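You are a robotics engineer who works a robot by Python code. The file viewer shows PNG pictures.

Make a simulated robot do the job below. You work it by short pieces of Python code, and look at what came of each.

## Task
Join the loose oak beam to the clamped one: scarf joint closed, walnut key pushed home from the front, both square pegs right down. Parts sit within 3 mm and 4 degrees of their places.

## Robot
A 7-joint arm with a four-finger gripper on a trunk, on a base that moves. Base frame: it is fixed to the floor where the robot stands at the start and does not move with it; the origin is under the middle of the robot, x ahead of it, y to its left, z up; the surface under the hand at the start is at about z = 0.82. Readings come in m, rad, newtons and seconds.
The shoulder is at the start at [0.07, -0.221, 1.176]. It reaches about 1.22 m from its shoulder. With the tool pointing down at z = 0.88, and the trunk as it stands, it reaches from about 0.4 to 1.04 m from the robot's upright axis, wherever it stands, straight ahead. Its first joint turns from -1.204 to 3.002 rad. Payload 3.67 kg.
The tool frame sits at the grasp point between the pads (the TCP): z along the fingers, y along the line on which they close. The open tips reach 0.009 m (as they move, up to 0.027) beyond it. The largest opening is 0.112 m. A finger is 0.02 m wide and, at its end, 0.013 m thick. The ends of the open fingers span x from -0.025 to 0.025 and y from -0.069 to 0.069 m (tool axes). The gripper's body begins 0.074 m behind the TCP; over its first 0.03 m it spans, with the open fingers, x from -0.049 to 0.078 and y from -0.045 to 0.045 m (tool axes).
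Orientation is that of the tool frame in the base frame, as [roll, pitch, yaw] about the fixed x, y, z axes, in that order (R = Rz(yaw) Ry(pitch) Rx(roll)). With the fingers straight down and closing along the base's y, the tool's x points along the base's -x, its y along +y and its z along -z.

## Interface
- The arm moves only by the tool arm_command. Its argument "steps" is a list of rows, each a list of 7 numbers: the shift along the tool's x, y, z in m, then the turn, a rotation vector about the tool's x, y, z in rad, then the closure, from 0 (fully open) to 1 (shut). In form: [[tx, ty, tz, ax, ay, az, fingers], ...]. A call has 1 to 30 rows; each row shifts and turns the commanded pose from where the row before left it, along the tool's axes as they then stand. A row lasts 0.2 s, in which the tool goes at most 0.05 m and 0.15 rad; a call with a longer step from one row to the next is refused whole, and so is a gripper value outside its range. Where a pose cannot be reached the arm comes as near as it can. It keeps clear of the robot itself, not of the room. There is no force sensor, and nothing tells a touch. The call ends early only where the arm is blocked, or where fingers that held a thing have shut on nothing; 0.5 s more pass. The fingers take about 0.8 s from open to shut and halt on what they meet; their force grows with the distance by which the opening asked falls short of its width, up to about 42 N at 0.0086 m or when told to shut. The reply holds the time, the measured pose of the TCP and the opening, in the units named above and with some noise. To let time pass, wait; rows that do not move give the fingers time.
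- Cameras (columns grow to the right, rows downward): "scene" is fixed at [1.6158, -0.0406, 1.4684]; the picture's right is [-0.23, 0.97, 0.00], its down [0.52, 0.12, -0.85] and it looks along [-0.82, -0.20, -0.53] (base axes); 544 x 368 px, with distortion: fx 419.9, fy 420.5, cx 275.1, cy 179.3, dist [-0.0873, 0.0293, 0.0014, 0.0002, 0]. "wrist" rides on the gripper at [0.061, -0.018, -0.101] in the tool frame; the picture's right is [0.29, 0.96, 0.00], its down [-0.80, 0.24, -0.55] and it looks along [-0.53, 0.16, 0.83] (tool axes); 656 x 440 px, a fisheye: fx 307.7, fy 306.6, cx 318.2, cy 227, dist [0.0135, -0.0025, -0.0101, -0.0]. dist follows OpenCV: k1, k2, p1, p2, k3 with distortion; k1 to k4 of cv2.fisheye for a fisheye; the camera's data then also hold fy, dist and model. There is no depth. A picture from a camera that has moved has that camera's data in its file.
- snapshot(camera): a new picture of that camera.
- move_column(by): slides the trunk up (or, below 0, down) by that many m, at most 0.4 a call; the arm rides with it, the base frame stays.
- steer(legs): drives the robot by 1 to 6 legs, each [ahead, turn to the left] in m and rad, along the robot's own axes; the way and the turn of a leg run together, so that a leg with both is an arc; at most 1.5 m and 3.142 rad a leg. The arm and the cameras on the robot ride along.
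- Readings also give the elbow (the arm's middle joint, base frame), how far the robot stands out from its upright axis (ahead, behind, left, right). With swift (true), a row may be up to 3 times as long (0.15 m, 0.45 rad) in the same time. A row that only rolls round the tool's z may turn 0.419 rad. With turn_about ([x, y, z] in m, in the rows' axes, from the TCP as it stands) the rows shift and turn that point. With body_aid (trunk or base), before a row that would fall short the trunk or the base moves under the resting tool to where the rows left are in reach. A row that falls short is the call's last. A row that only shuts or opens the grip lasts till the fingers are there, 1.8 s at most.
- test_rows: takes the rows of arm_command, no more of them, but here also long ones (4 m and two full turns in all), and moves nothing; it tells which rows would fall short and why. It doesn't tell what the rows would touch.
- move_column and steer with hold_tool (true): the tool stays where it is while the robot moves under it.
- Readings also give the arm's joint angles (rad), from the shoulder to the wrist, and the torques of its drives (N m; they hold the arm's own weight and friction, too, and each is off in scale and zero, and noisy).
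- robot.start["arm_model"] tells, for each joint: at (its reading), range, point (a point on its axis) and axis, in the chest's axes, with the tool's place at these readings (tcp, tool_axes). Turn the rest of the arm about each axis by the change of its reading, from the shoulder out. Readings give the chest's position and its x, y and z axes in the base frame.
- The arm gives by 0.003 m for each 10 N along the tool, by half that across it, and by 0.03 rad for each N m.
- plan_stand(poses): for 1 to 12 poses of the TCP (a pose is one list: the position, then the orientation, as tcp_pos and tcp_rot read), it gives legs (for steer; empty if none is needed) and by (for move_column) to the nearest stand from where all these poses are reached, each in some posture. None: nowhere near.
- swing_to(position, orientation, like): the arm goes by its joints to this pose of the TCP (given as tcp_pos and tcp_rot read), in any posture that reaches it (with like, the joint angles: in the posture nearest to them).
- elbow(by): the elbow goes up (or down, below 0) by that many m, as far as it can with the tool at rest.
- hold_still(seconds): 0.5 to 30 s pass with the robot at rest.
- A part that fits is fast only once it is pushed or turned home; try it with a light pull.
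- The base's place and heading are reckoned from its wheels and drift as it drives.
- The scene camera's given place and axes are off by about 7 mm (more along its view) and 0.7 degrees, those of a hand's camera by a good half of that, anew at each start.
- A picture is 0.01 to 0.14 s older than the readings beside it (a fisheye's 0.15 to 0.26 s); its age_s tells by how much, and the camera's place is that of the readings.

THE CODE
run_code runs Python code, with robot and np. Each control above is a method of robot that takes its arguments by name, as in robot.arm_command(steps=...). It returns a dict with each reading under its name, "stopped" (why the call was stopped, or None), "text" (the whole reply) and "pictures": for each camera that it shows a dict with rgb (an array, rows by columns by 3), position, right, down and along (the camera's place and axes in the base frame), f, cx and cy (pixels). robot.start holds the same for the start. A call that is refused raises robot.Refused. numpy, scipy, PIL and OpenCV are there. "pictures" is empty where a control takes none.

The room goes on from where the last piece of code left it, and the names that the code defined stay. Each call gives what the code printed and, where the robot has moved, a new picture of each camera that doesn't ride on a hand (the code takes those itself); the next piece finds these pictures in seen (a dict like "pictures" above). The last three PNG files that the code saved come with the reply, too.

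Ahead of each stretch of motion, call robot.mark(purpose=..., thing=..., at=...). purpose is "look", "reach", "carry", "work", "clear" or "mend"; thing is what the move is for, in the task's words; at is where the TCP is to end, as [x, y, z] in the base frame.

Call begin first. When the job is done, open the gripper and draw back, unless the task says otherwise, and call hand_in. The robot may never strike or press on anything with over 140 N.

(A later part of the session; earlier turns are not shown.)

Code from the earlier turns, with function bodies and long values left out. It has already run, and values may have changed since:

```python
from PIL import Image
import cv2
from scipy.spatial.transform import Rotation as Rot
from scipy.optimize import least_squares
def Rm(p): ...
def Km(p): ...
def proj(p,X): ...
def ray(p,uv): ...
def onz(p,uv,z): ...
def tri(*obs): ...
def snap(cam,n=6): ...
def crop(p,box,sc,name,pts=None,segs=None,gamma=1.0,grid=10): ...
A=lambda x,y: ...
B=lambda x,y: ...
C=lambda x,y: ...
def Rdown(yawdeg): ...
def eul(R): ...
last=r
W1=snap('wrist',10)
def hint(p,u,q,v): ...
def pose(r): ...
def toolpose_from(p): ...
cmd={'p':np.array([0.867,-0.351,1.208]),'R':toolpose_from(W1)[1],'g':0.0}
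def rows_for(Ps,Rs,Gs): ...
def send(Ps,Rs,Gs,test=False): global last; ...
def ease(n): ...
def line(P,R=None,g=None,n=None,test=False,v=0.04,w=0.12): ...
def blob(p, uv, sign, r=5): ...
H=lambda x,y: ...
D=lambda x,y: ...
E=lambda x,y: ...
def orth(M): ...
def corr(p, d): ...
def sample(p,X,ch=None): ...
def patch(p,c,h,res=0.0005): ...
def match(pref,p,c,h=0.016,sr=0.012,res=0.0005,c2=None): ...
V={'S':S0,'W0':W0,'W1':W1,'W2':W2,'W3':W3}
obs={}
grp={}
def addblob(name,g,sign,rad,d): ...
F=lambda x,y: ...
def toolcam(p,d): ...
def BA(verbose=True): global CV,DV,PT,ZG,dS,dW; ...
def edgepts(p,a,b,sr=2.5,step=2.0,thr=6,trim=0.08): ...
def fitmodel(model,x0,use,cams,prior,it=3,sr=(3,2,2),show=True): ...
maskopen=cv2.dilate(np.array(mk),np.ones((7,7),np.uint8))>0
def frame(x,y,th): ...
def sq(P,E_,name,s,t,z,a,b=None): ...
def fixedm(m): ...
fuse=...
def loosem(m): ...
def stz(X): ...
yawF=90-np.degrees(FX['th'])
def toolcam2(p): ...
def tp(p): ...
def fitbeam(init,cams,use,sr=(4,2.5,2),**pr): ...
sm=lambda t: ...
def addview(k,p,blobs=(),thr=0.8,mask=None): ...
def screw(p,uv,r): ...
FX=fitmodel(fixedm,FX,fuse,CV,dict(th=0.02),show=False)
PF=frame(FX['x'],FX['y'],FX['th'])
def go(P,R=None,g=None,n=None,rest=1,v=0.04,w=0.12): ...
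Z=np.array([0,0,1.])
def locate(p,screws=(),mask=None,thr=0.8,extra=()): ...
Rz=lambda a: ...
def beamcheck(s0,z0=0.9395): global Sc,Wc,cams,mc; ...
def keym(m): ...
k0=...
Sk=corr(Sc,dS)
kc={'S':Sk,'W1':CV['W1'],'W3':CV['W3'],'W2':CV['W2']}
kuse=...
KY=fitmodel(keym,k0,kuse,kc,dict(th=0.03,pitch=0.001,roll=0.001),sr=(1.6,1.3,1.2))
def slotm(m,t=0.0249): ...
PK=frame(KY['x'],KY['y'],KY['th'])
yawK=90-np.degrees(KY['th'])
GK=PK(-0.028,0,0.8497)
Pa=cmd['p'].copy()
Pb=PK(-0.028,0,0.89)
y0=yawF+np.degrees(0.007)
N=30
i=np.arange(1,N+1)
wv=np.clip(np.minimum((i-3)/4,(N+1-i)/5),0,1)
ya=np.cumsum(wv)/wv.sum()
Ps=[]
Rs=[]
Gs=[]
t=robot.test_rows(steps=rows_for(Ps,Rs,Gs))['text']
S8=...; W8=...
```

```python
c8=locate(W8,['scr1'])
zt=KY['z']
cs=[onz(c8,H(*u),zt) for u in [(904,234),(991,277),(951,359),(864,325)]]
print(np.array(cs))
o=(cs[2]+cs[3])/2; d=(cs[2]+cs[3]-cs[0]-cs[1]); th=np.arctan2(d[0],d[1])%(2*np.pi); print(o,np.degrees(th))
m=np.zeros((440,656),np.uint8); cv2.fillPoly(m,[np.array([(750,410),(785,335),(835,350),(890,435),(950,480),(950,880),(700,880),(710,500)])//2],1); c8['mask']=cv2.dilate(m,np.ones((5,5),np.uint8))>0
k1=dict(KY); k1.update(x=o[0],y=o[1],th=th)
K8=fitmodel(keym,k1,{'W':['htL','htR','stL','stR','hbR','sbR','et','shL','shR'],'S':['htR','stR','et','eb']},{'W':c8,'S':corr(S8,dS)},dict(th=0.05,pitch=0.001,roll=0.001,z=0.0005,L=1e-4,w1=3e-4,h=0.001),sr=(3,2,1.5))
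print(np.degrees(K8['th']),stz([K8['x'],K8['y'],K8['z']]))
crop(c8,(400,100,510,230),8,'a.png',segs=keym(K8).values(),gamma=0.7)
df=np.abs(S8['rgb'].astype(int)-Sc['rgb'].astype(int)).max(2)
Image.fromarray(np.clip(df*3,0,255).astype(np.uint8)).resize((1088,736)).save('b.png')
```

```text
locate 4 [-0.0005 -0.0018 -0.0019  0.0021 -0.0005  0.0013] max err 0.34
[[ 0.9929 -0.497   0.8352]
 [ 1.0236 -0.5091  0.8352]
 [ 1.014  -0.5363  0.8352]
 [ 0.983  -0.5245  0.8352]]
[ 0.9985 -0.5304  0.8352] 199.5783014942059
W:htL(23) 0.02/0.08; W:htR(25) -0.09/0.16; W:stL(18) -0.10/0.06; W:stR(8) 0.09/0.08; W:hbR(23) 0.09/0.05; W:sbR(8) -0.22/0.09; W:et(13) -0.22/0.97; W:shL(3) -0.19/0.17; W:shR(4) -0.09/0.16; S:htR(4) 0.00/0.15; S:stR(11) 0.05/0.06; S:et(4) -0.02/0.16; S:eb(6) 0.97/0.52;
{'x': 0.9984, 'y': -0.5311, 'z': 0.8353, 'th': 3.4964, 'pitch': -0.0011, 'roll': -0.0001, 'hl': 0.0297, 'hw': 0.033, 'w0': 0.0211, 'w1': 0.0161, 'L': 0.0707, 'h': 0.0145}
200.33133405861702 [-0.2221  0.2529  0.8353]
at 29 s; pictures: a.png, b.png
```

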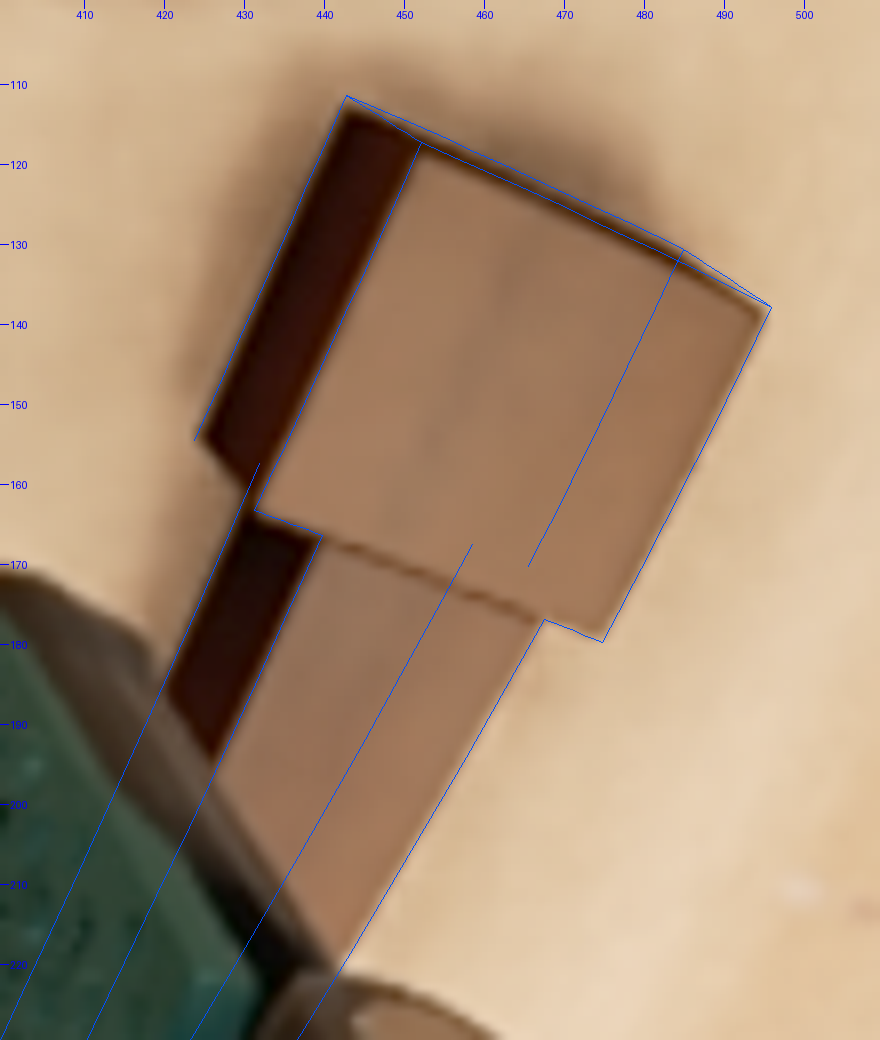

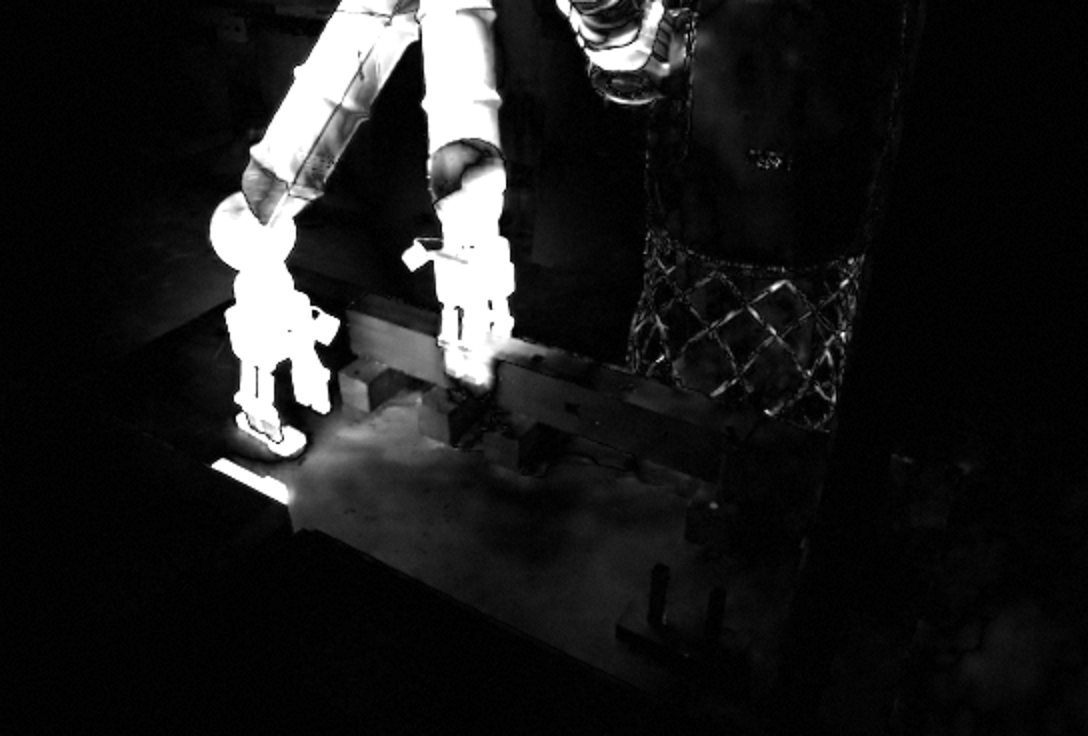

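```python
PK=frame(K8['x'],K8['y'],K8['th']); yawK=90-np.degrees(K8['th'])
GK=PK(-0.028,0,0.8497)
robot.mark(purpose='reach',thing='walnut key',at=[float(v) for v in GK])
go(PK(-0.028,0,0.872)+np.array([0.001,-0.0005,0]),Rdown(yawK),g=0.5,n=5,rest=2)
W9=snap('wrist',10); S9=snap('scene',10)
c9=locate(W9)
print(tp(W9)[0])
crop(c9,(0,0,656,440),2,'w.png',grid=50,segs=keym(K8).values(),pts=[PT[k] for k in PT])
```

```text
t 31.1 stopped None tcp [ 1.0075 -0.5071  0.8718] err mm [-1.7 -1.8 -0.2] rot err [ 0.001  -0.0031 -0.003 ] gap 0.055
  q [2.119, 0.045, -0.525, 1.52, 0.635, -0.761, 1.112] tq [49.88, -6.41, -9.22, -11.18, -0.13, 0.23, -0.08] chest [0.2215, 0.0009, 1.1774]
locate 3 [ 0.0004 -0.0009 -0.0023  0.0019  0.0001  0.0026] max err 0.16
[ 1.0073 -0.5072  0.8708]
at 31 s; pictures: scene, w.png
```

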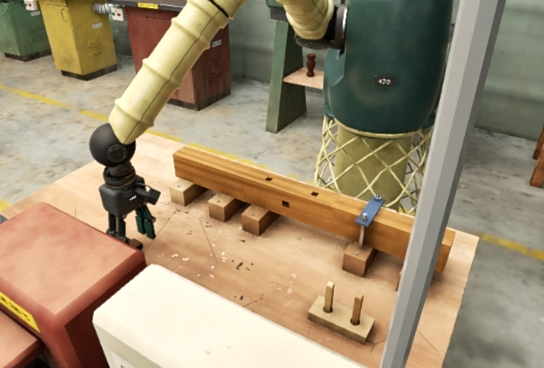

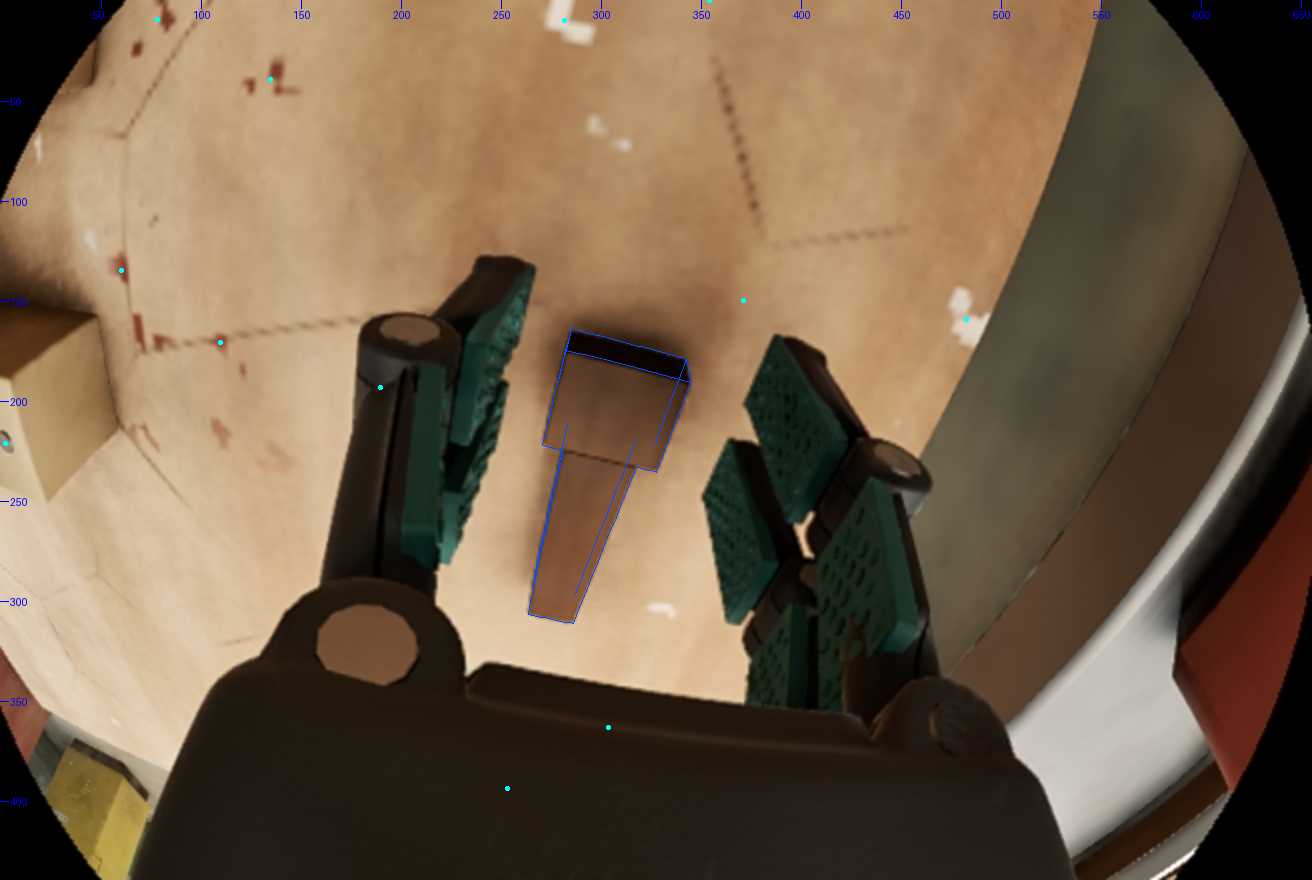

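```python
tc=toolcam(W9,dW)
def truetool(c):
    R=orth(Rm(c))@orth(Rm(tc)).T; return c['position']-R@tc['position'],R
K9=fitmodel(keym,K8,{'W':['htL','htR','stL','stR','et','eb','shL','shR','tip'],'W8':['htL','htR','stL','stR','hbR','sbR','shL','shR']},{'W':c9,'W8':c8},dict(th=0.05,pitch=0.001,roll=0.001,z=0.0005,h=0.001),sr=(3,2,1.5))
pt_,Rt_=truetool(c9); print(pt_,Rot.from_matrix(Rt_@cmd['R'].T).as_rotvec())
print('shoulder in tool',Rt_.T@(np.array([K9['x'],K9['y'],K9['z']])-pt_),'dir',Rt_.T@np.array([np.sin(K9['th']),np.cos(K9['th']),0]))
for uv,y in ((H(536,267),-0.0275),(H(508,383),-0.0275),(H(776,335),0.0275),(H(744,403),0.0275),(H(729,439),0.0275),(H(702,496),0.0275)):
    v=ray(tc,uv); print('tip',tc['position']+v*(0.0265-tc['position'][2])/v[2])
crop(c9,(240,150,370,330),6,'a.png',gamma=0.7)
```

```text
W:htL(23) 0.28/0.13; W:htR(24) -0.40/0.25; W:stL(42) 0.10/0.13; W:stR(42) -0.30/0.42; W:et(32) 0.11/0.16; W:eb(30) -0.10/0.14; W:shL(5) -0.40/0.28; W:shR(5) 0.30/0.47; W:tip(12) -0.03/0.15; W8:htL(23) -0.31/0.09; W8:htR(24) 0.21/0.12; W8:stL(19) -0.20/0.09; W8:stR(9) 0.31/0.12; W8:hbR(23) 0.19/0.07; W8:sbR(8) -0.01/0.07; W8:shL(4) 0.14/0.18; W8:shR(4) -0.50/0.16;
{'x': 0.9983, 'y': -0.5307, 'z': 0.8358, 'th': 3.5006, 'pitch': -0.0019, 'roll': -0.0014, 'hl': 0.0292, 'hw': 0.0334, 'w0': 0.0211, 'w1': 0.0172, 'L': 0.0707, 'h': 0.0143}
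[ 1.0079 -0.505   0.8721] [ 0.     -0.0029 -0.0048]
shoulder in tool [-0.0274 -0.0001  0.0363] dir [-1.      0.0006 -0.001 ]
tip [ 0.0246 -0.028   0.0265]
tip [-0.0057 -0.0283  0.0265]
tip [0.0245 0.0292 0.0265]
tip [0.0052 0.0286 0.0265]
tip [-0.0057  0.0288  0.0265]
tip [-0.0249  0.0284  0.0265]
at 31 s; pictures: a.png
```

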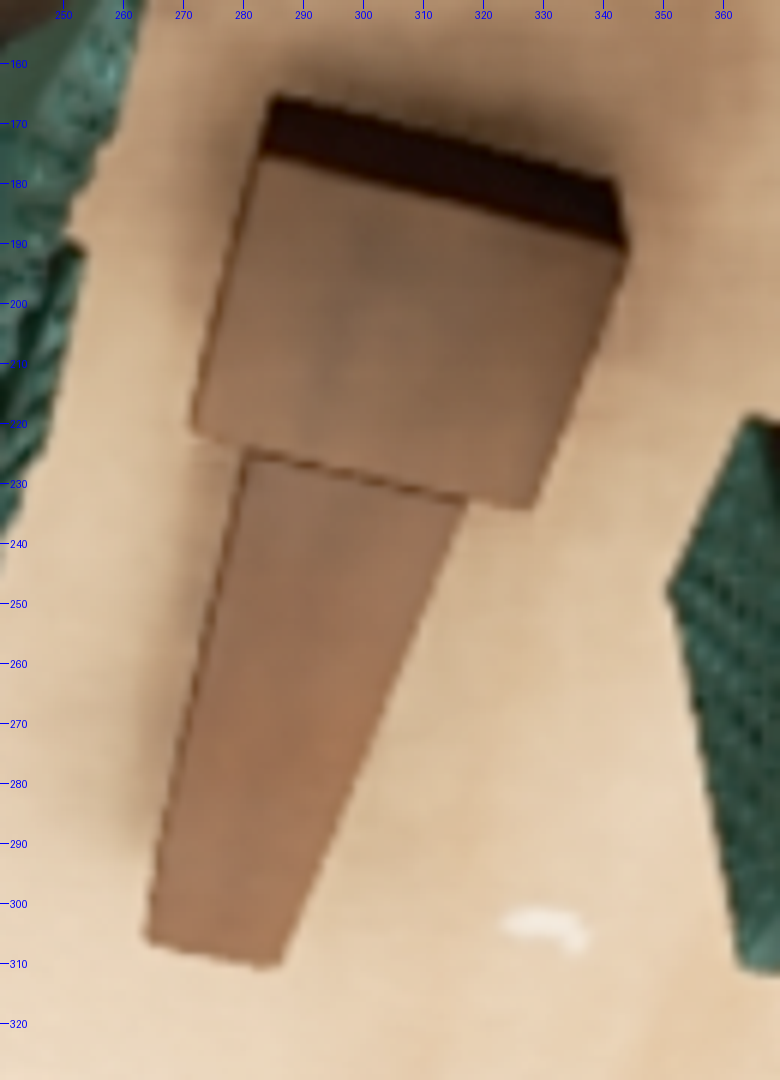

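```python
go(cmd['p']-0.022*Z+0.0005*cmd['R'][:,0],g=0.6,n=3,rest=0)
send([cmd['p']],[cmd['R']],[1.0])
W10=snap('wrist',10); S10=snap('scene',6)
c10=locate(W10); print(truetool(c10)[0])
crop(c10,(0,0,656,440),2,'w.png',grid=50,segs=keym(K9).values(),pts=[PT[k] for k in PT],gamma=0.8)
```

```text
t 32.2 stopped None tcp [ 1.0087 -0.5053  0.8492] err mm [-0.6 -0.5 -0.8] rot err [ 0.0013 -0.0022 -0.0029] gap 0.0446
  q [2.091, 0.054, -0.511, 1.51, 0.641, -0.738, 1.108] tq [49.86, -7.21, -9.14, -10.99, -0.18, 0.23, -0.07] chest [0.2213, 0.0009, 1.1774]
t 32.9 stopped None tcp [ 1.009  -0.5058  0.8488] err mm [-0.3 -1.  -1.2] rot err [ 0.0013 -0.0022 -0.0049] gap 0.0341
  q [2.089, 0.056, -0.513, 1.508, 0.641, -0.74, 1.11] tq [48.83, -6.88, -9.26, -10.97, -0.1, 0.19, -0.03] chest [0.2213, 0.0009, 1.1774]
locate 3 [-0.0001 -0.001  -0.0014  0.0016 -0.0012  0.0029] max err 0.16
[ 1.0089 -0.5051  0.8502]
at 33 s; pictures: scene, w.png
```

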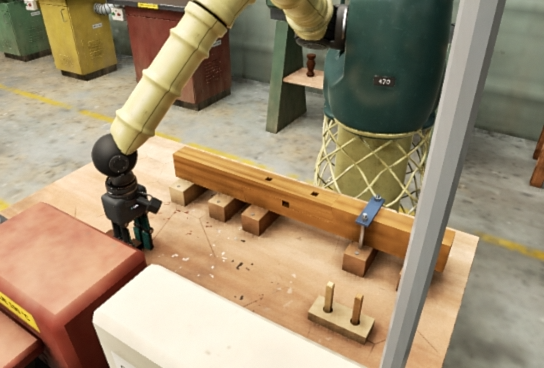

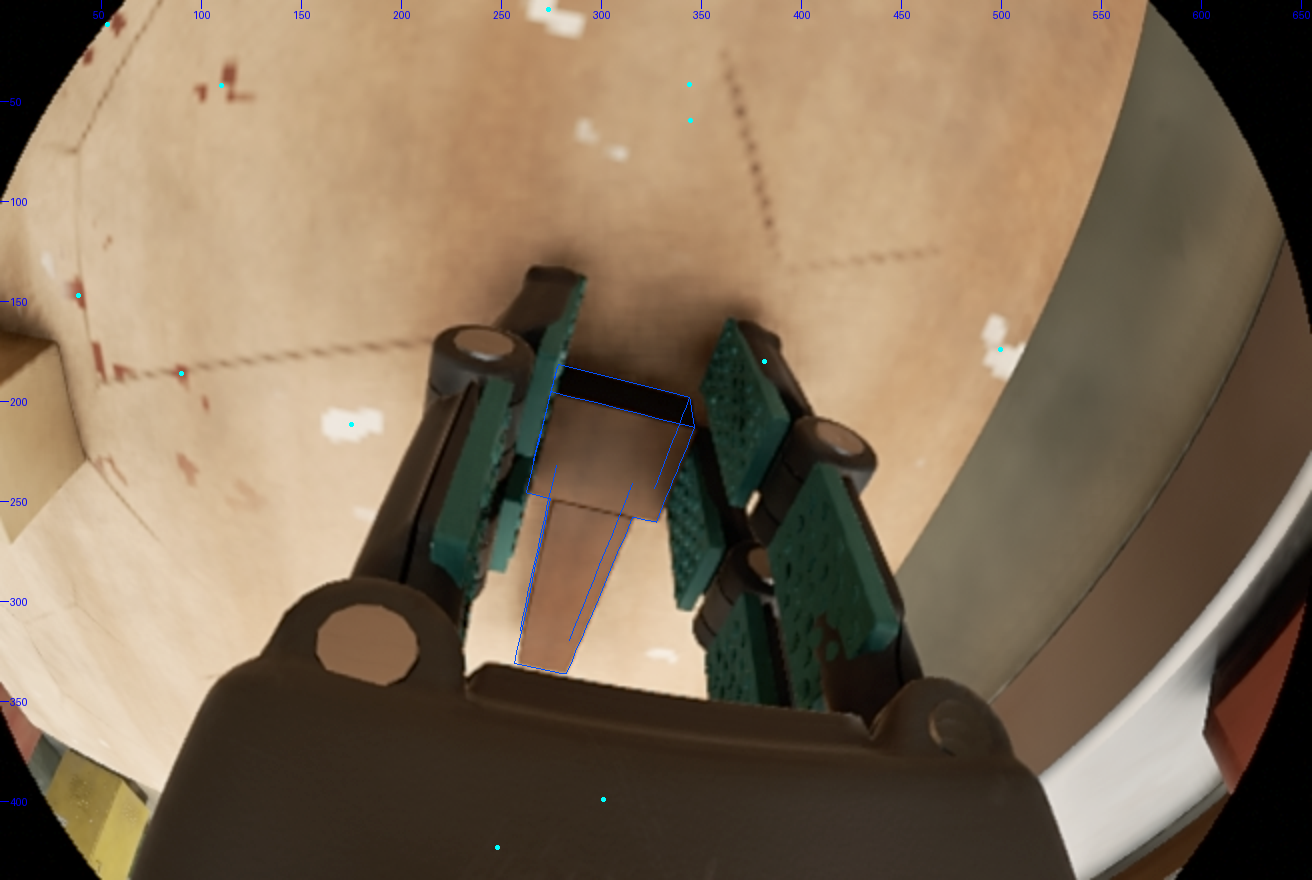

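```python
yawI=-np.degrees(FX['th'])
robot.mark(purpose='carry',thing='walnut key',at=[float(v) for v in PF(0.0596,-0.128,0.9265)])
Pa=cmd['p'].copy(); Pb=PF(0.03,-0.138,0.975); y0=yawK
N=21; Ps=[];Rs=[]
for k in range(1,N+1):
    P=Pa+(Pb-Pa)*sm((k-1)/19); P[2]=Pa[2]+(1.005-Pa[2])*sm(k/8)+(Pb[2]-1.005)*sm((k-16)/5)
    Ps.append(P); Rs.append(Rdown(y0+(yawI-y0)*sm((k-1)/18)))
Ps+=Ps[-1:]*2; Rs+=Rs[-1:]*2; Gs=[1.0]*len(Ps)
t=robot.test_rows(steps=rows_for(Ps,Rs,Gs))['text']; print(t)
if 'every row is in reach' in t:
    send(Ps,Rs,Gs)
    W11=snap('wrist',10); S11=snap('scene',10)
    c11=corr(W11,dW)
    crop(c11,(0,0,656,440),2,'w.png',grid=50,segs=list(fixedm(FX).values()),pts=[PT[k] for k in PT],gamma=0.8)
    crop(corr(S11,dS),(250,110,350,190),12,'a.png',gamma=0.8)
```

```text
every row is in reach
t 37.6 stopped None tcp [ 0.7027 -0.1718  0.9755] err mm [-0.2  0.1  0.5] rot err [-0.0018 -0.0005 -0.0051] gap 0.0341
  q [2.758, -0.119, 0.082, 2.436, 0.237, -0.319, 0.208] tq [26.51, 5.23, -2.63, -7.65, -0.2, 0.21, -0.04] chest [0.2211, 0.0013, 1.1773]
at 38 s; pictures: scene, w.png, a.png
```

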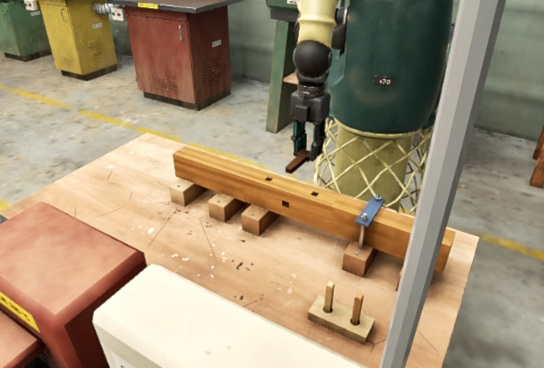

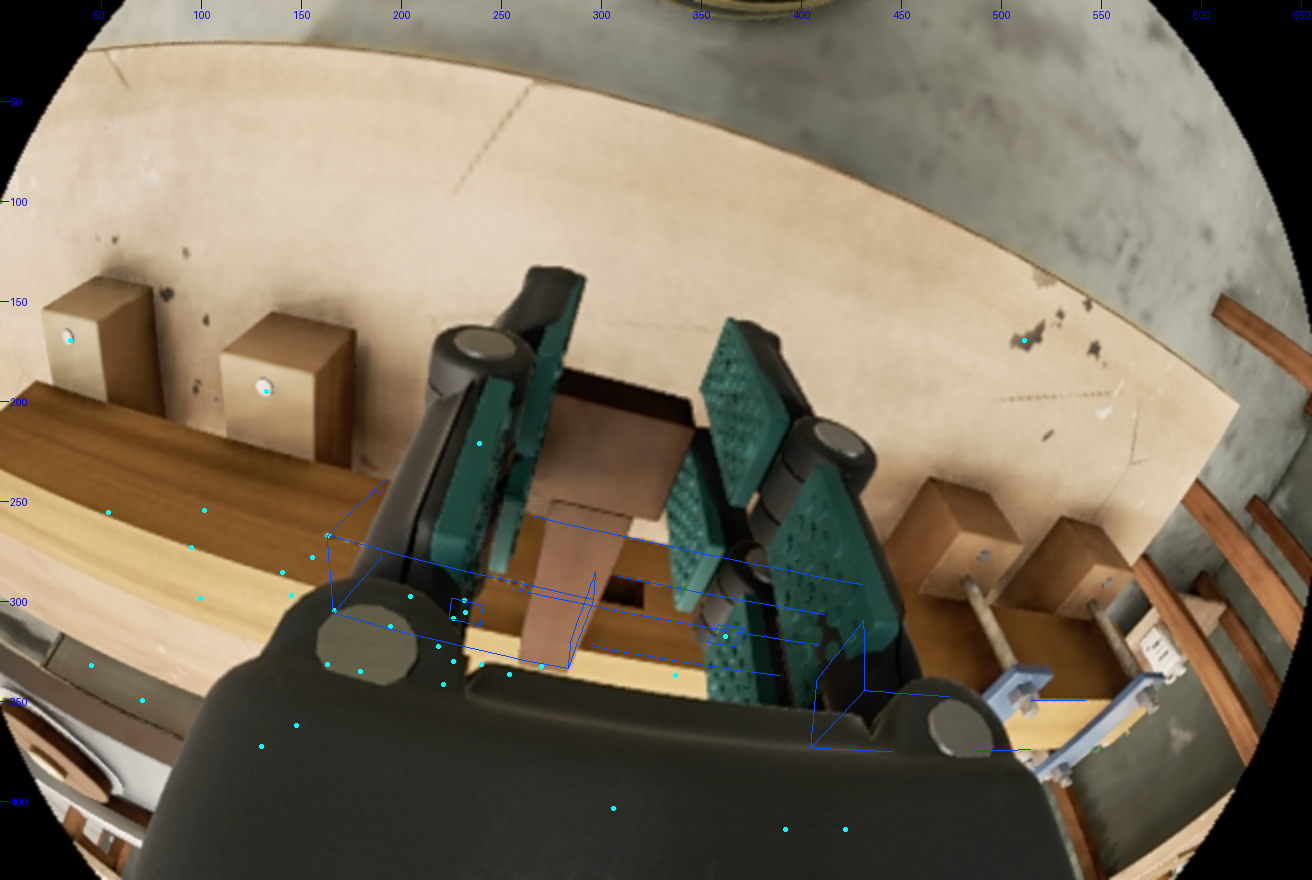

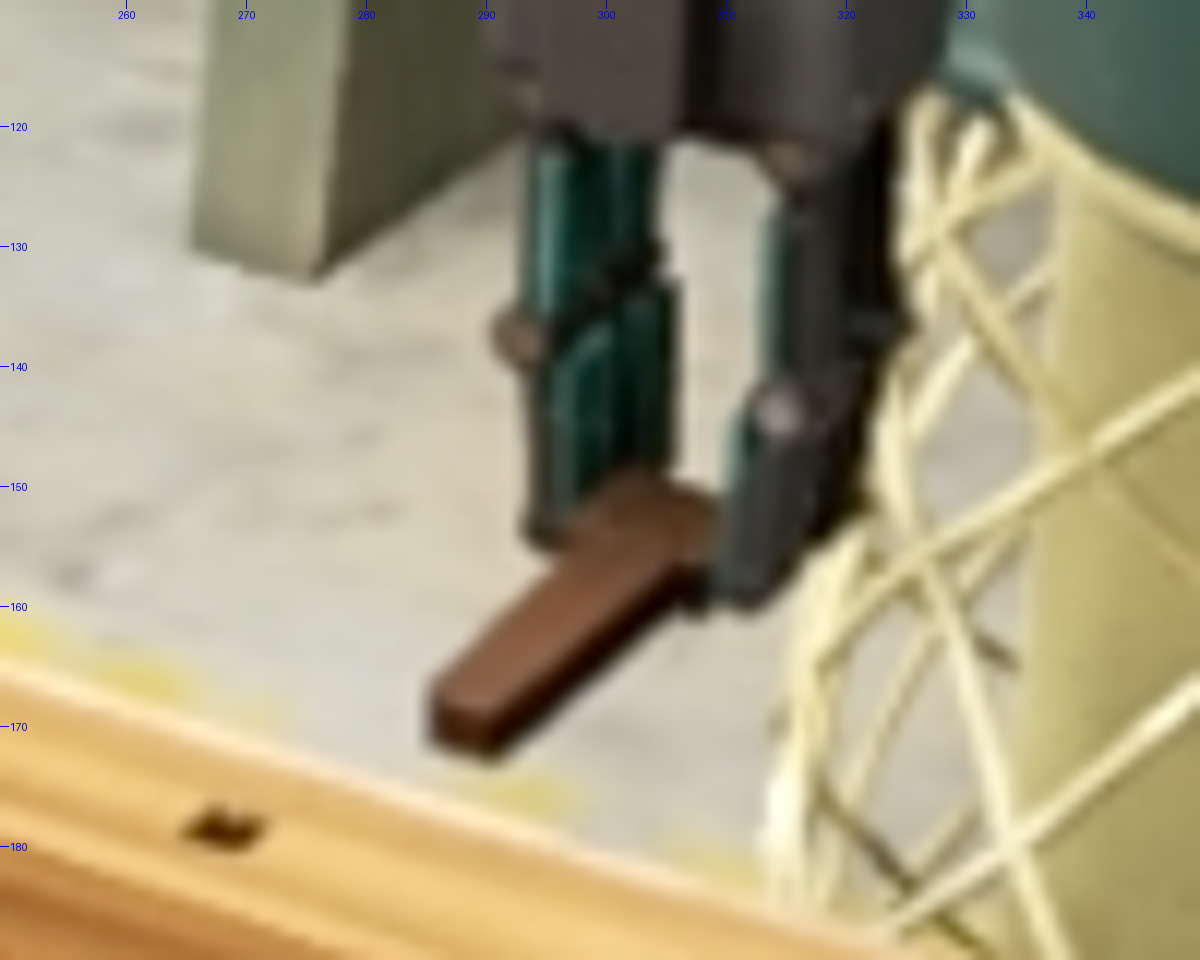

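```python
ref={n:'W1' for n in obs if grp[n]=='table'}
V['W8']=W8; V['W9']=W9
addview('W8',W8); obs['scr1']['W8']=screw(W8,H(189,301),12); addview('W9',W9)
V['W11']=W11
for j,u in enumerate([(167,293),(206,320),(115,240),(186,252),(197,387),(1095,347),(1048,435),(1061,315),(1025,340),(1105,412),(1137,462),(150,178)]):
    X=onz(c11,H(*u),ZG['table']); o={'W11':H(*u)}
    for k in ('W0','W1','W2','W3','S'):
        v,m_=match(c11,CV[k],X,sr=0.005,h=0.014)
        if m_>0.8: o[k]=v
    print(j,list(o))
    if len(o)>1: obs['f%d'%j]=o; grp['f%d'%j]='table'; ref['f%d'%j]='W11'
obs['scr1n']['W11']=screw(W11,H(68,336),7); obs['scr2n']['W11']=screw(W11,H(264,387),8)
obs['scr4n']={'W11':screw(W11,H(984,556),7),'W1':screw(W1,E(948,633),5)}; grp['scr4n']='scr'
BA(False)
for k in ('W0','W1','W2','W3'): CV[k]['mask']=maskopen
FX=fitmodel(fixedm,FX,fuse,CV,dict(th=0.02),show=False)
PF=frame(FX['x'],FX['y'],FX['th']); uF=PF(1,0,0)-PF(0,0,0); nF=PF(0,1,0)-PF(0,0,0)
tc=toolcam(W11,dW); c11=CV['W11']
pt_,Rt_=truetool(c11); print('true tcp',stz(pt_),'cmd',stz(cmd['p']),Rot.from_matrix(Rt_@cmd['R'].T).as_rotvec())
def frontm(m):
    E_=slotm(m,-0.025); t=-0.025
    E_['0']=(PF(m['s0']+0.005,t,m['z0']),PF(m['s1'],t,m['z0']))
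    E_['bot']=(PF(0.055,t,m['zb']),PF(0.075,t,m['zb'])); E_['top']=(PF(0.05,t,m['zt']),PF(0.09,t,m['zt']))
    E_['botL']=(PF(-0.27,t,m['zbL']),PF(-0.06,t,m['zbL'])); E_['topL']=(PF(-0.2,t,m['ztL']),PF(-0.06,t,m['ztL']))
    return E_
fm=fitmodel(frontm,dict(s0=0.0487,s1=0.0705,z0=0.896,z1=0.912,zb=0.87,zt=0.9393,zbL=0.87,ztL=0.9393),{'W':['0','1','2','bot','top','botL','topL']},{'W':c11},{})
crop(c11,(230,230,360,345),9,'a.png',segs=frontm(fm).values(),gamma=0.7)
Sk=corr(S11,dS)
fitmodel(slotm,dict(s0=0.051,s1=0.068,z0=0.896,z1=0.912),{'S':list('0123')},{'S':Sk},{})
k1=dict(K9); o=pt_+Rt_@np.array([-0.0279,0,0.0145]); k1.update(x=o[0],y=o[1],z=o[2],th=FX['th']+np.pi/2,hw=0.034,h=0.0147)
K11=fitmodel(keym,k1,{'W':['stL','stR','et','eb','shL','shR','htL','htR'],'S':['stL','stR','sbL']},{'W':c11,'S':Sk},dict(th=0.05,pitch=0.03,roll=0.003,hw=0.0002,L=1e-4,h=0.0005,hl=0.0005),sr=(2,1.5,1.3))
print('key',stz([K11['x'],K11['y'],K11['z']]),K11['th']-FX['th']-np.pi/2,'in tool',Rt_.T@(np.array([K11['x'],K11['y'],K11['z']])-pt_),'tip',stz(np.mean(keym(K11)['tip'],0)))
crop(Sk,(275,135,325,180),20,'b.png',gamma=0.7,segs=keym(K11).values())
```

```text
W8 3 points
W9 3 points
0 ['W11', 'W0', 'W3', 'S']
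1 ['W11', 'W0', 'W3']
2 ['W11', 'W0']
3 ['W11', 'W0', 'W3', 'S']
4 ['W11', 'W0', 'W2']
5 ['W11', 'W0', 'W1']
6 ['W11', 'W1']
7 ['W11', 'W0', 'W1']
8 ['W11', 'W0', 'W1']
9 ['W11', 'W0', 'W1']
10 ['W11', 'W1']
11 ['W11', 'W0', 'S']
dS [ 0.0022  0.0105 -0.0051 -0.0039  0.0006  0.0008] [0.0024 0.0019 0.0022 0.0018 0.0024 0.002 ]
dW [ 0.0017 -0.001  -0.0072 -0.0004  0.0051  0.0035] [0.0004 0.0004 0.0007 0.0014 0.0016 0.0019]
['lt', 'peg', 'scr', 'table'] [0.8882 0.9089 0.8703 0.8194] [0.0009 0.0009 0.0008 0.0008]
W0 [-0.0014  0.0021  0.0019 -0.0014  0.0017  0.0011]
W1 [ 0.0003  0.0002 -0.0017 -0.002   0.0015  0.0009]
W2 [-0.0004 -0.0004  0.0003  0.0028  0.0072 -0.0077]
W3 [ 0.0011  0.0005  0.0003 -0.0012 -0.0006 -0.0001]
W4 [-0.0001 -0.0002 -0.0001  0.0001  0.0001 -0.0003]
W5 [-0.0002  0.0003  0.0007 -0.0009  0.0009 -0.0006]
W6 [ 0.0003 -0.0004 -0.0011  0.0006 -0.0053  0.0066]
W8 [-0.0006 -0.0011 -0.0005  0.0016 -0.001   0.0001]
W9 [ 0.0004 -0.0005 -0.001   0.0012  0.0003  0.0016]
W11 [-0.0001 -0.0002  0.0013  0.0001 -0.0005 -0.001 ]
tips 1.7620925869632629
S 29 rms 0.15 []
W0 40 rms 0.12 []
W1 38 rms 0.1 []
W2 26 rms 0.13 []
W3 17 rms 0.18 []
W4 8 rms 0.04 []
W5 7 rms 0.08 []
W6 11 rms 0.12 []
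W8 4 rms 0.08 []
W9 3 rms 0.07 []
W11 15 rms 0.07 []
{'x': 0.824, 'y': -0.2425, 'th': 0.3073, 'w': 0.0501, 'tip': -0.0615, 'tipb': -0.0505, 'step': 0.0499, 'sh': 0.1698, 'shb': 0.1825, 'zh': 0.9116, 'zl': 0.8955, 'zt': 0.9389, 'zb': 0.8694, 'd': 0.12, 'hs': 0.0138, 't1': 0.0002, 't2': 0.0003}
true tcp [ 0.0328 -0.1362  0.9749] cmd [ 0.0307 -0.1368  0.975 ] [-0.0046 -0.001  -0.0041]
W:0(10) -0.04/0.14; W:1(7) 0.00/0.08; W:2(12) 0.01/0.19; W:bot(7) -0.00/0.24; W:top(26) -0.00/0.16; W:botL(82) 0.00/0.20; W:topL(69) -0.00/0.11;
{'s0': 0.0487, 's1': 0.071, 'z0': 0.8966, 'z1': 0.9129, 'zb': 0.8696, 'zt': 0.9393, 'zbL': 0.8706, 'ztL': 0.9398}
S:0(3) 0.00/0.16; S:1(3) -0.00/0.08; S:2(3) 0.09/0.14; S:3(3) 0.06/0.09;
{'s0': 0.0501, 's1': 0.0682, 'z0': 0.8964, 'z1': 0.9113}
W:stL(40) 0.03/0.20; W:stR(38) -0.03/0.25; W:et(36) 0.01/0.16; W:eb(34) -0.02/0.16; W:shL(6) -0.17/0.17; W:shR(4) -0.26/0.13; W:htL(19) -0.01/0.17; W:htR(20) 0.03/0.42; S:stL(9) 0.10/0.16; S:stR(8) 0.09/0.30; S:sbL(9) -0.20/0.08;
{'x': 0.7302, 'y': -0.1788, 'z': 0.9607, 'th': 1.8869, 'pitch': -0.0138, 'roll': -0.0099, 'hl': 0.0292, 'hw': 0.0334, 'w0': 0.0208, 'w1': 0.0173, 'L': 0.0707, 'h': 0.0141}
key [ 0.0324 -0.1087  0.9607] 0.0087324154566506 in tool [-0.0275 -0.0002  0.0142] tip [ 0.0318 -0.0381  0.9598]
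at 38 s; pictures: a.png, b.png
```

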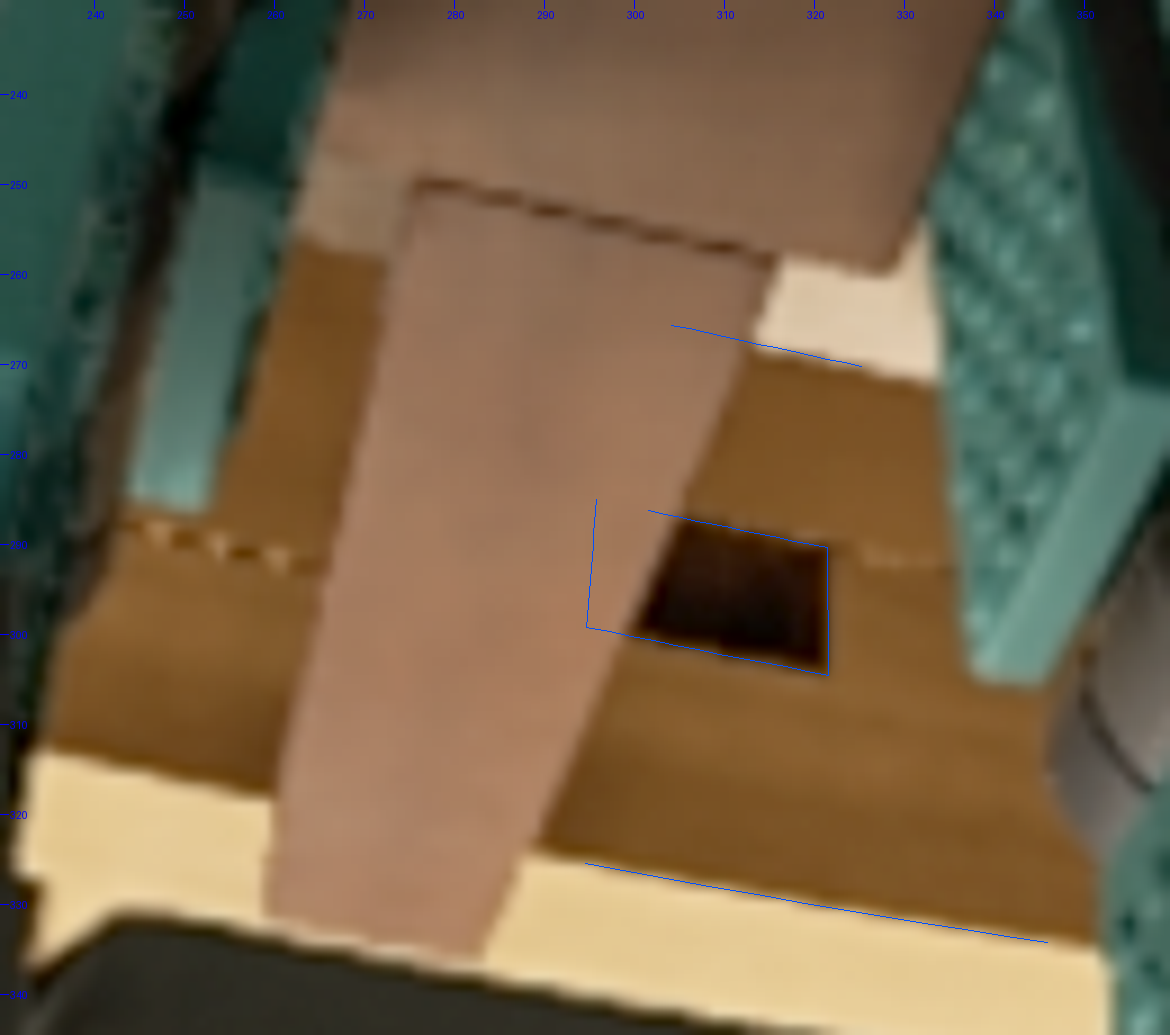

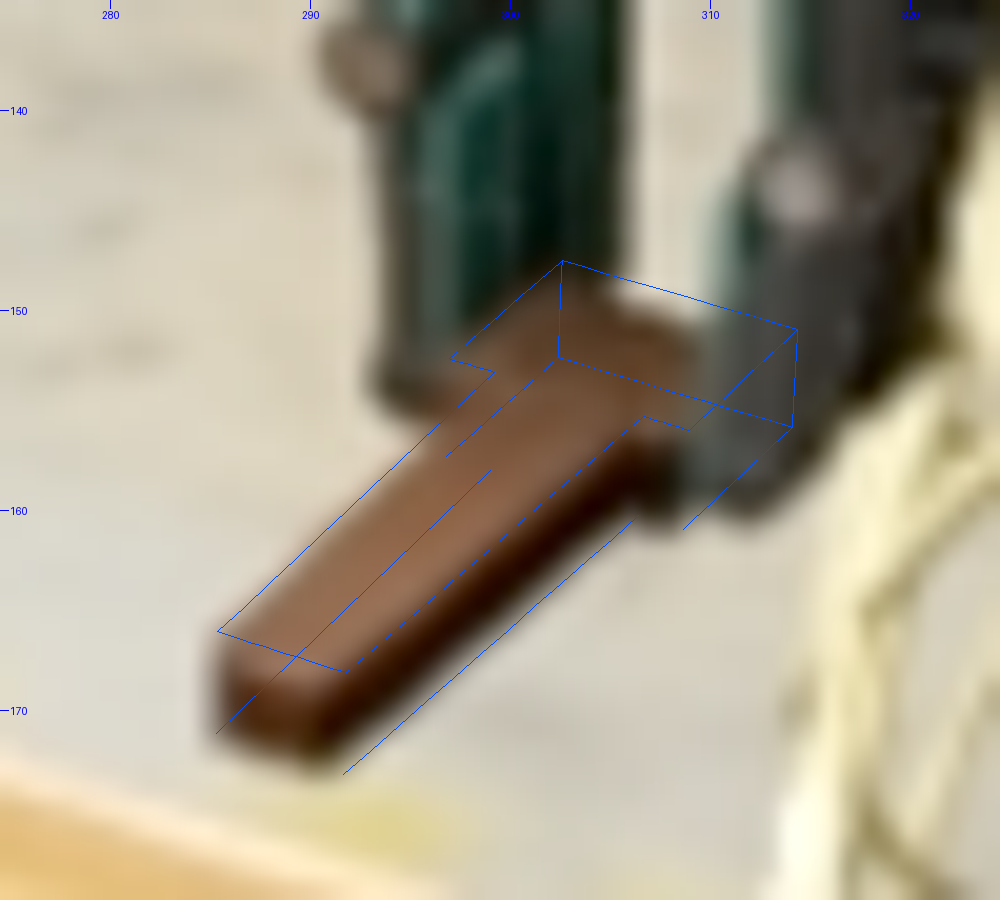

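```python
P0=cmd['p'].copy(); R0=cmd['R'].copy(); N=6
Ps=[P0+0.0278*uF*sm(k/5)-0.049*Z*sm(k/5.5)+0.008*nF*sm((k-2)/4) for k in range(1,N+1)]
Rs=[Rz(0.005*sm(k/4))@R0 for k in range(1,N+1)]
send(Ps+Ps[-1:]*2,Rs+Rs[-1:]*2,[1.0]*(N+2))
def locate(p,screws=(),mask=None,thr=0.8,extra=(),only=None):
    c=corr(p,dW); Xs=[];U=[]
    for n in obs:
        if grp[n]!='table' or (only and n[0] not in only): continue
        uv=proj(c,PT[n])[0]
        if not(8<uv[0]<648 and 8<uv[1]<432) or np.hypot(uv[0]-318,uv[1]-227)>318: continue
        if mask is not None and mask[int(uv[1]),int(uv[0])]: continue
        rc=CV[ref[n]]; X=onz(rc,obs[n][ref[n]],ZG['table'])
        v,m=match(rc,c,X,sr=0.005,h=0.014)
        if m>thr: Xs.append(PT[n]);U.append(v)
    for n in screws:
        uv=proj(c,PT[n])[0]; dist=np.linalg.norm(PT[n]-c['position']); Xs.append(PT[n]); U.append(screw(p,uv,p['f']*0.004/dist+4))
    for X,u in extra: Xs.append(X);U.append(u)
    s=least_squares(lambda d:np.concatenate([((proj(corr(p,dW+d),Xs)-U)/0.3).ravel(),d/np.array([.0008]*3+[.002]*3)]),np.zeros(6),loss='soft_l1',f_scale=2,x_scale=0.001)
    c=corr(p,dW+s.x); print('locate',len(Xs),s.x,'max err',np.abs(proj(c,Xs)-U).max().round(2)); 
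    if mask is not None: c['mask']=mask
    return c
def keycheck(scr=('scr2n',)):
    global Wc,Sc,cc
    Wc=snap('wrist',8); Sc=snap('scene',8); cc=locate(Wc,scr,only='f')
    pt_,Rt_=truetool(cc); print('true tcp',stz(pt_),'cmd',stz(cmd['p']),'read',stz(last['tcp_pos']))
    print('shoulder mid',stz(pt_+Rt_@np.array([-0.0275,-0.0002,0.0216])),'tip mid',stz(pt_+Rt_@np.array([-0.098,-0.0005,0.0218])))
    crop(cc,(210,160,380,350),6,'a.png',gamma=0.7)
    crop(corr(Sc,dS),(240,130,360,235),9,'b.png',gamma=0.8)
keycheck()
```

```text
t 39.3 stopped None tcp [ 0.7187 -0.1483  0.9267] err mm [-0.2 -0.5  0.7] rot err [ 0.0028  0.0002 -0.0021] gap 0.0341
  q [2.627, -0.134, 0.124, 2.393, 0.262, -0.229, 0.223] tq [30.32, 5.65, -1.93, -6.02, -0.18, 0.06, -0.09] chest [0.2212, 0.0011, 1.1773]
locate 10 [ 0.001   0.001   0.0003 -0.0007  0.0013 -0.0008] max err 0.25
true tcp [ 0.0599 -0.1277  0.9257] cmd [ 0.0585 -0.1288  0.926 ] read [ 0.058  -0.1288  0.9267]
shoulder mid [ 0.0599 -0.1002  0.9041] tip mid [ 0.0597 -0.0297  0.9038]
at 39 s; pictures: scene, a.png, b.png
```

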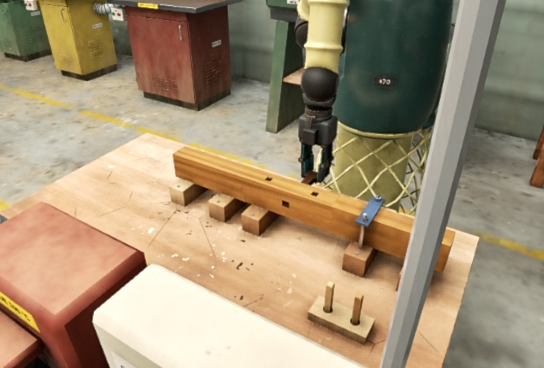

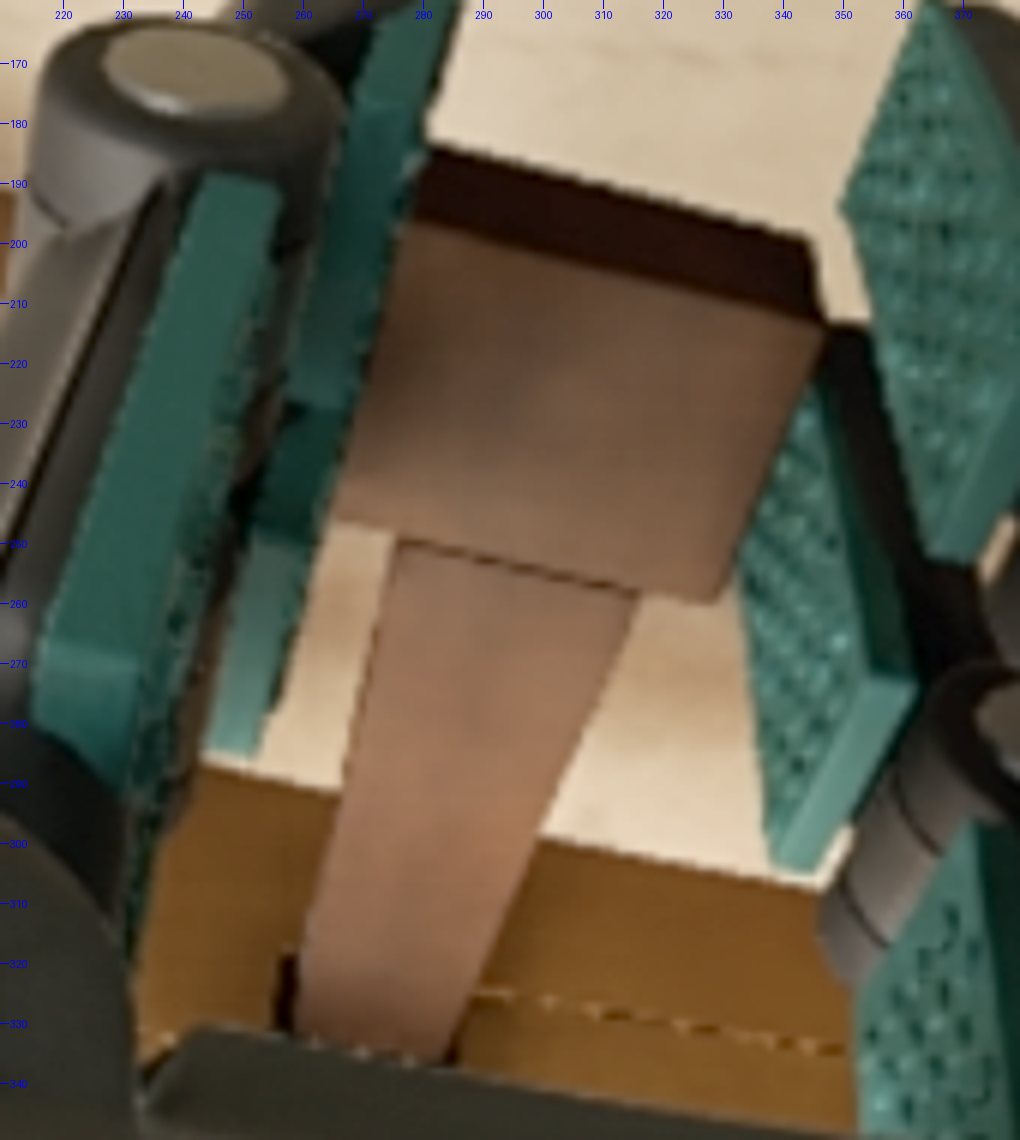

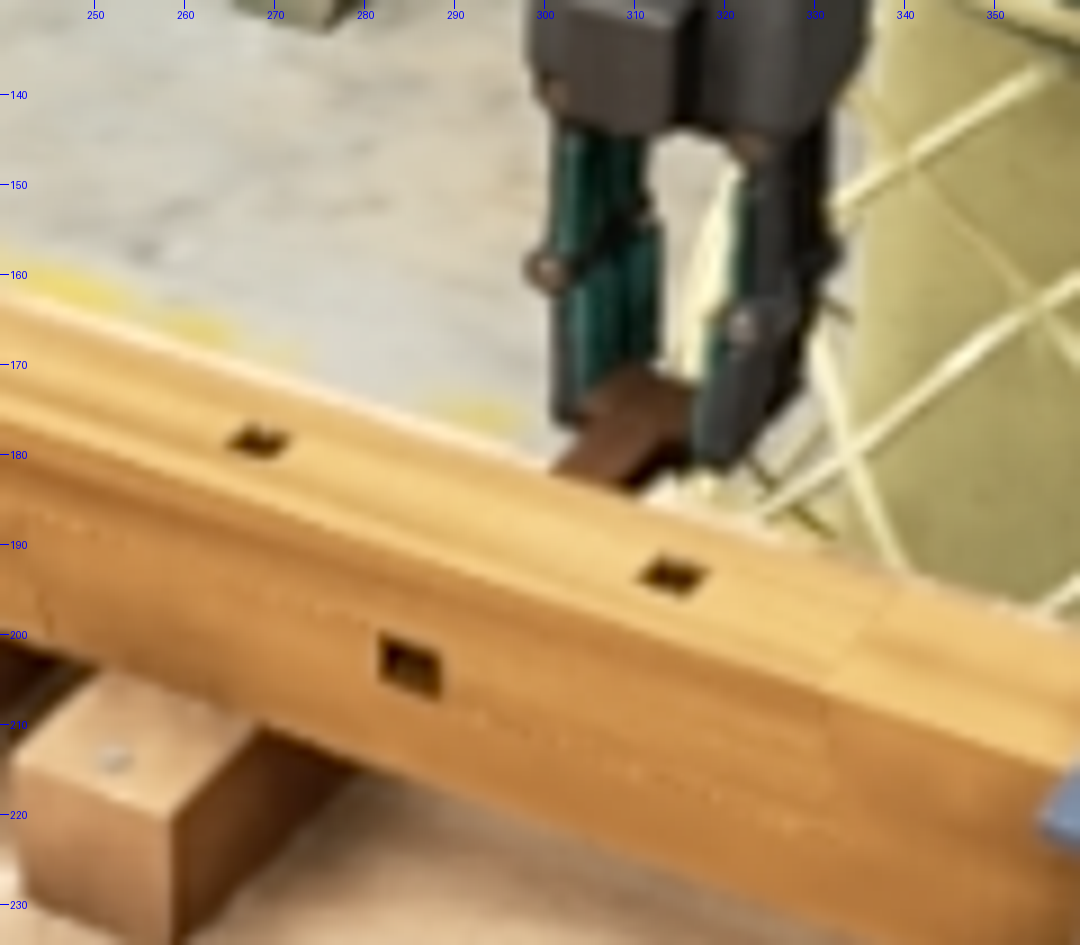

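```python
robot.mark(purpose='work',thing='walnut key',at=[float(v) for v in PF(0.06,-0.0525,0.926)])
go(cmd['p']+0.03*nF+0.0002*Z,n=6,rest=1)
keycheck()
```

```text
t 40.9 stopped None tcp [ 0.7494 -0.1567  0.9264] err mm [1.9 0.2 0.2] rot err [ 0.0034 -0.0011  0.0009] gap 0.0341
  q [2.606, -0.127, 0.093, 2.332, 0.244, -0.271, 0.213] tq [30.75, 4.62, -2.35, -6.81, -0.16, 0.22, -0.02] chest [0.2212, 0.0012, 1.1773]
locate 9 [ 0.0002 -0.0009 -0.0005  0.0008  0.0016 -0.0002] max err 0.16
true tcp [ 0.0602 -0.0991  0.9265] cmd [ 0.0585 -0.0988  0.9262] read [ 0.0593 -0.097   0.9264]
shoulder mid [ 0.0602 -0.0716  0.9048] tip mid [ 0.06   -0.0011  0.9045]
at 41 s; pictures: scene, a.png, b.png
```

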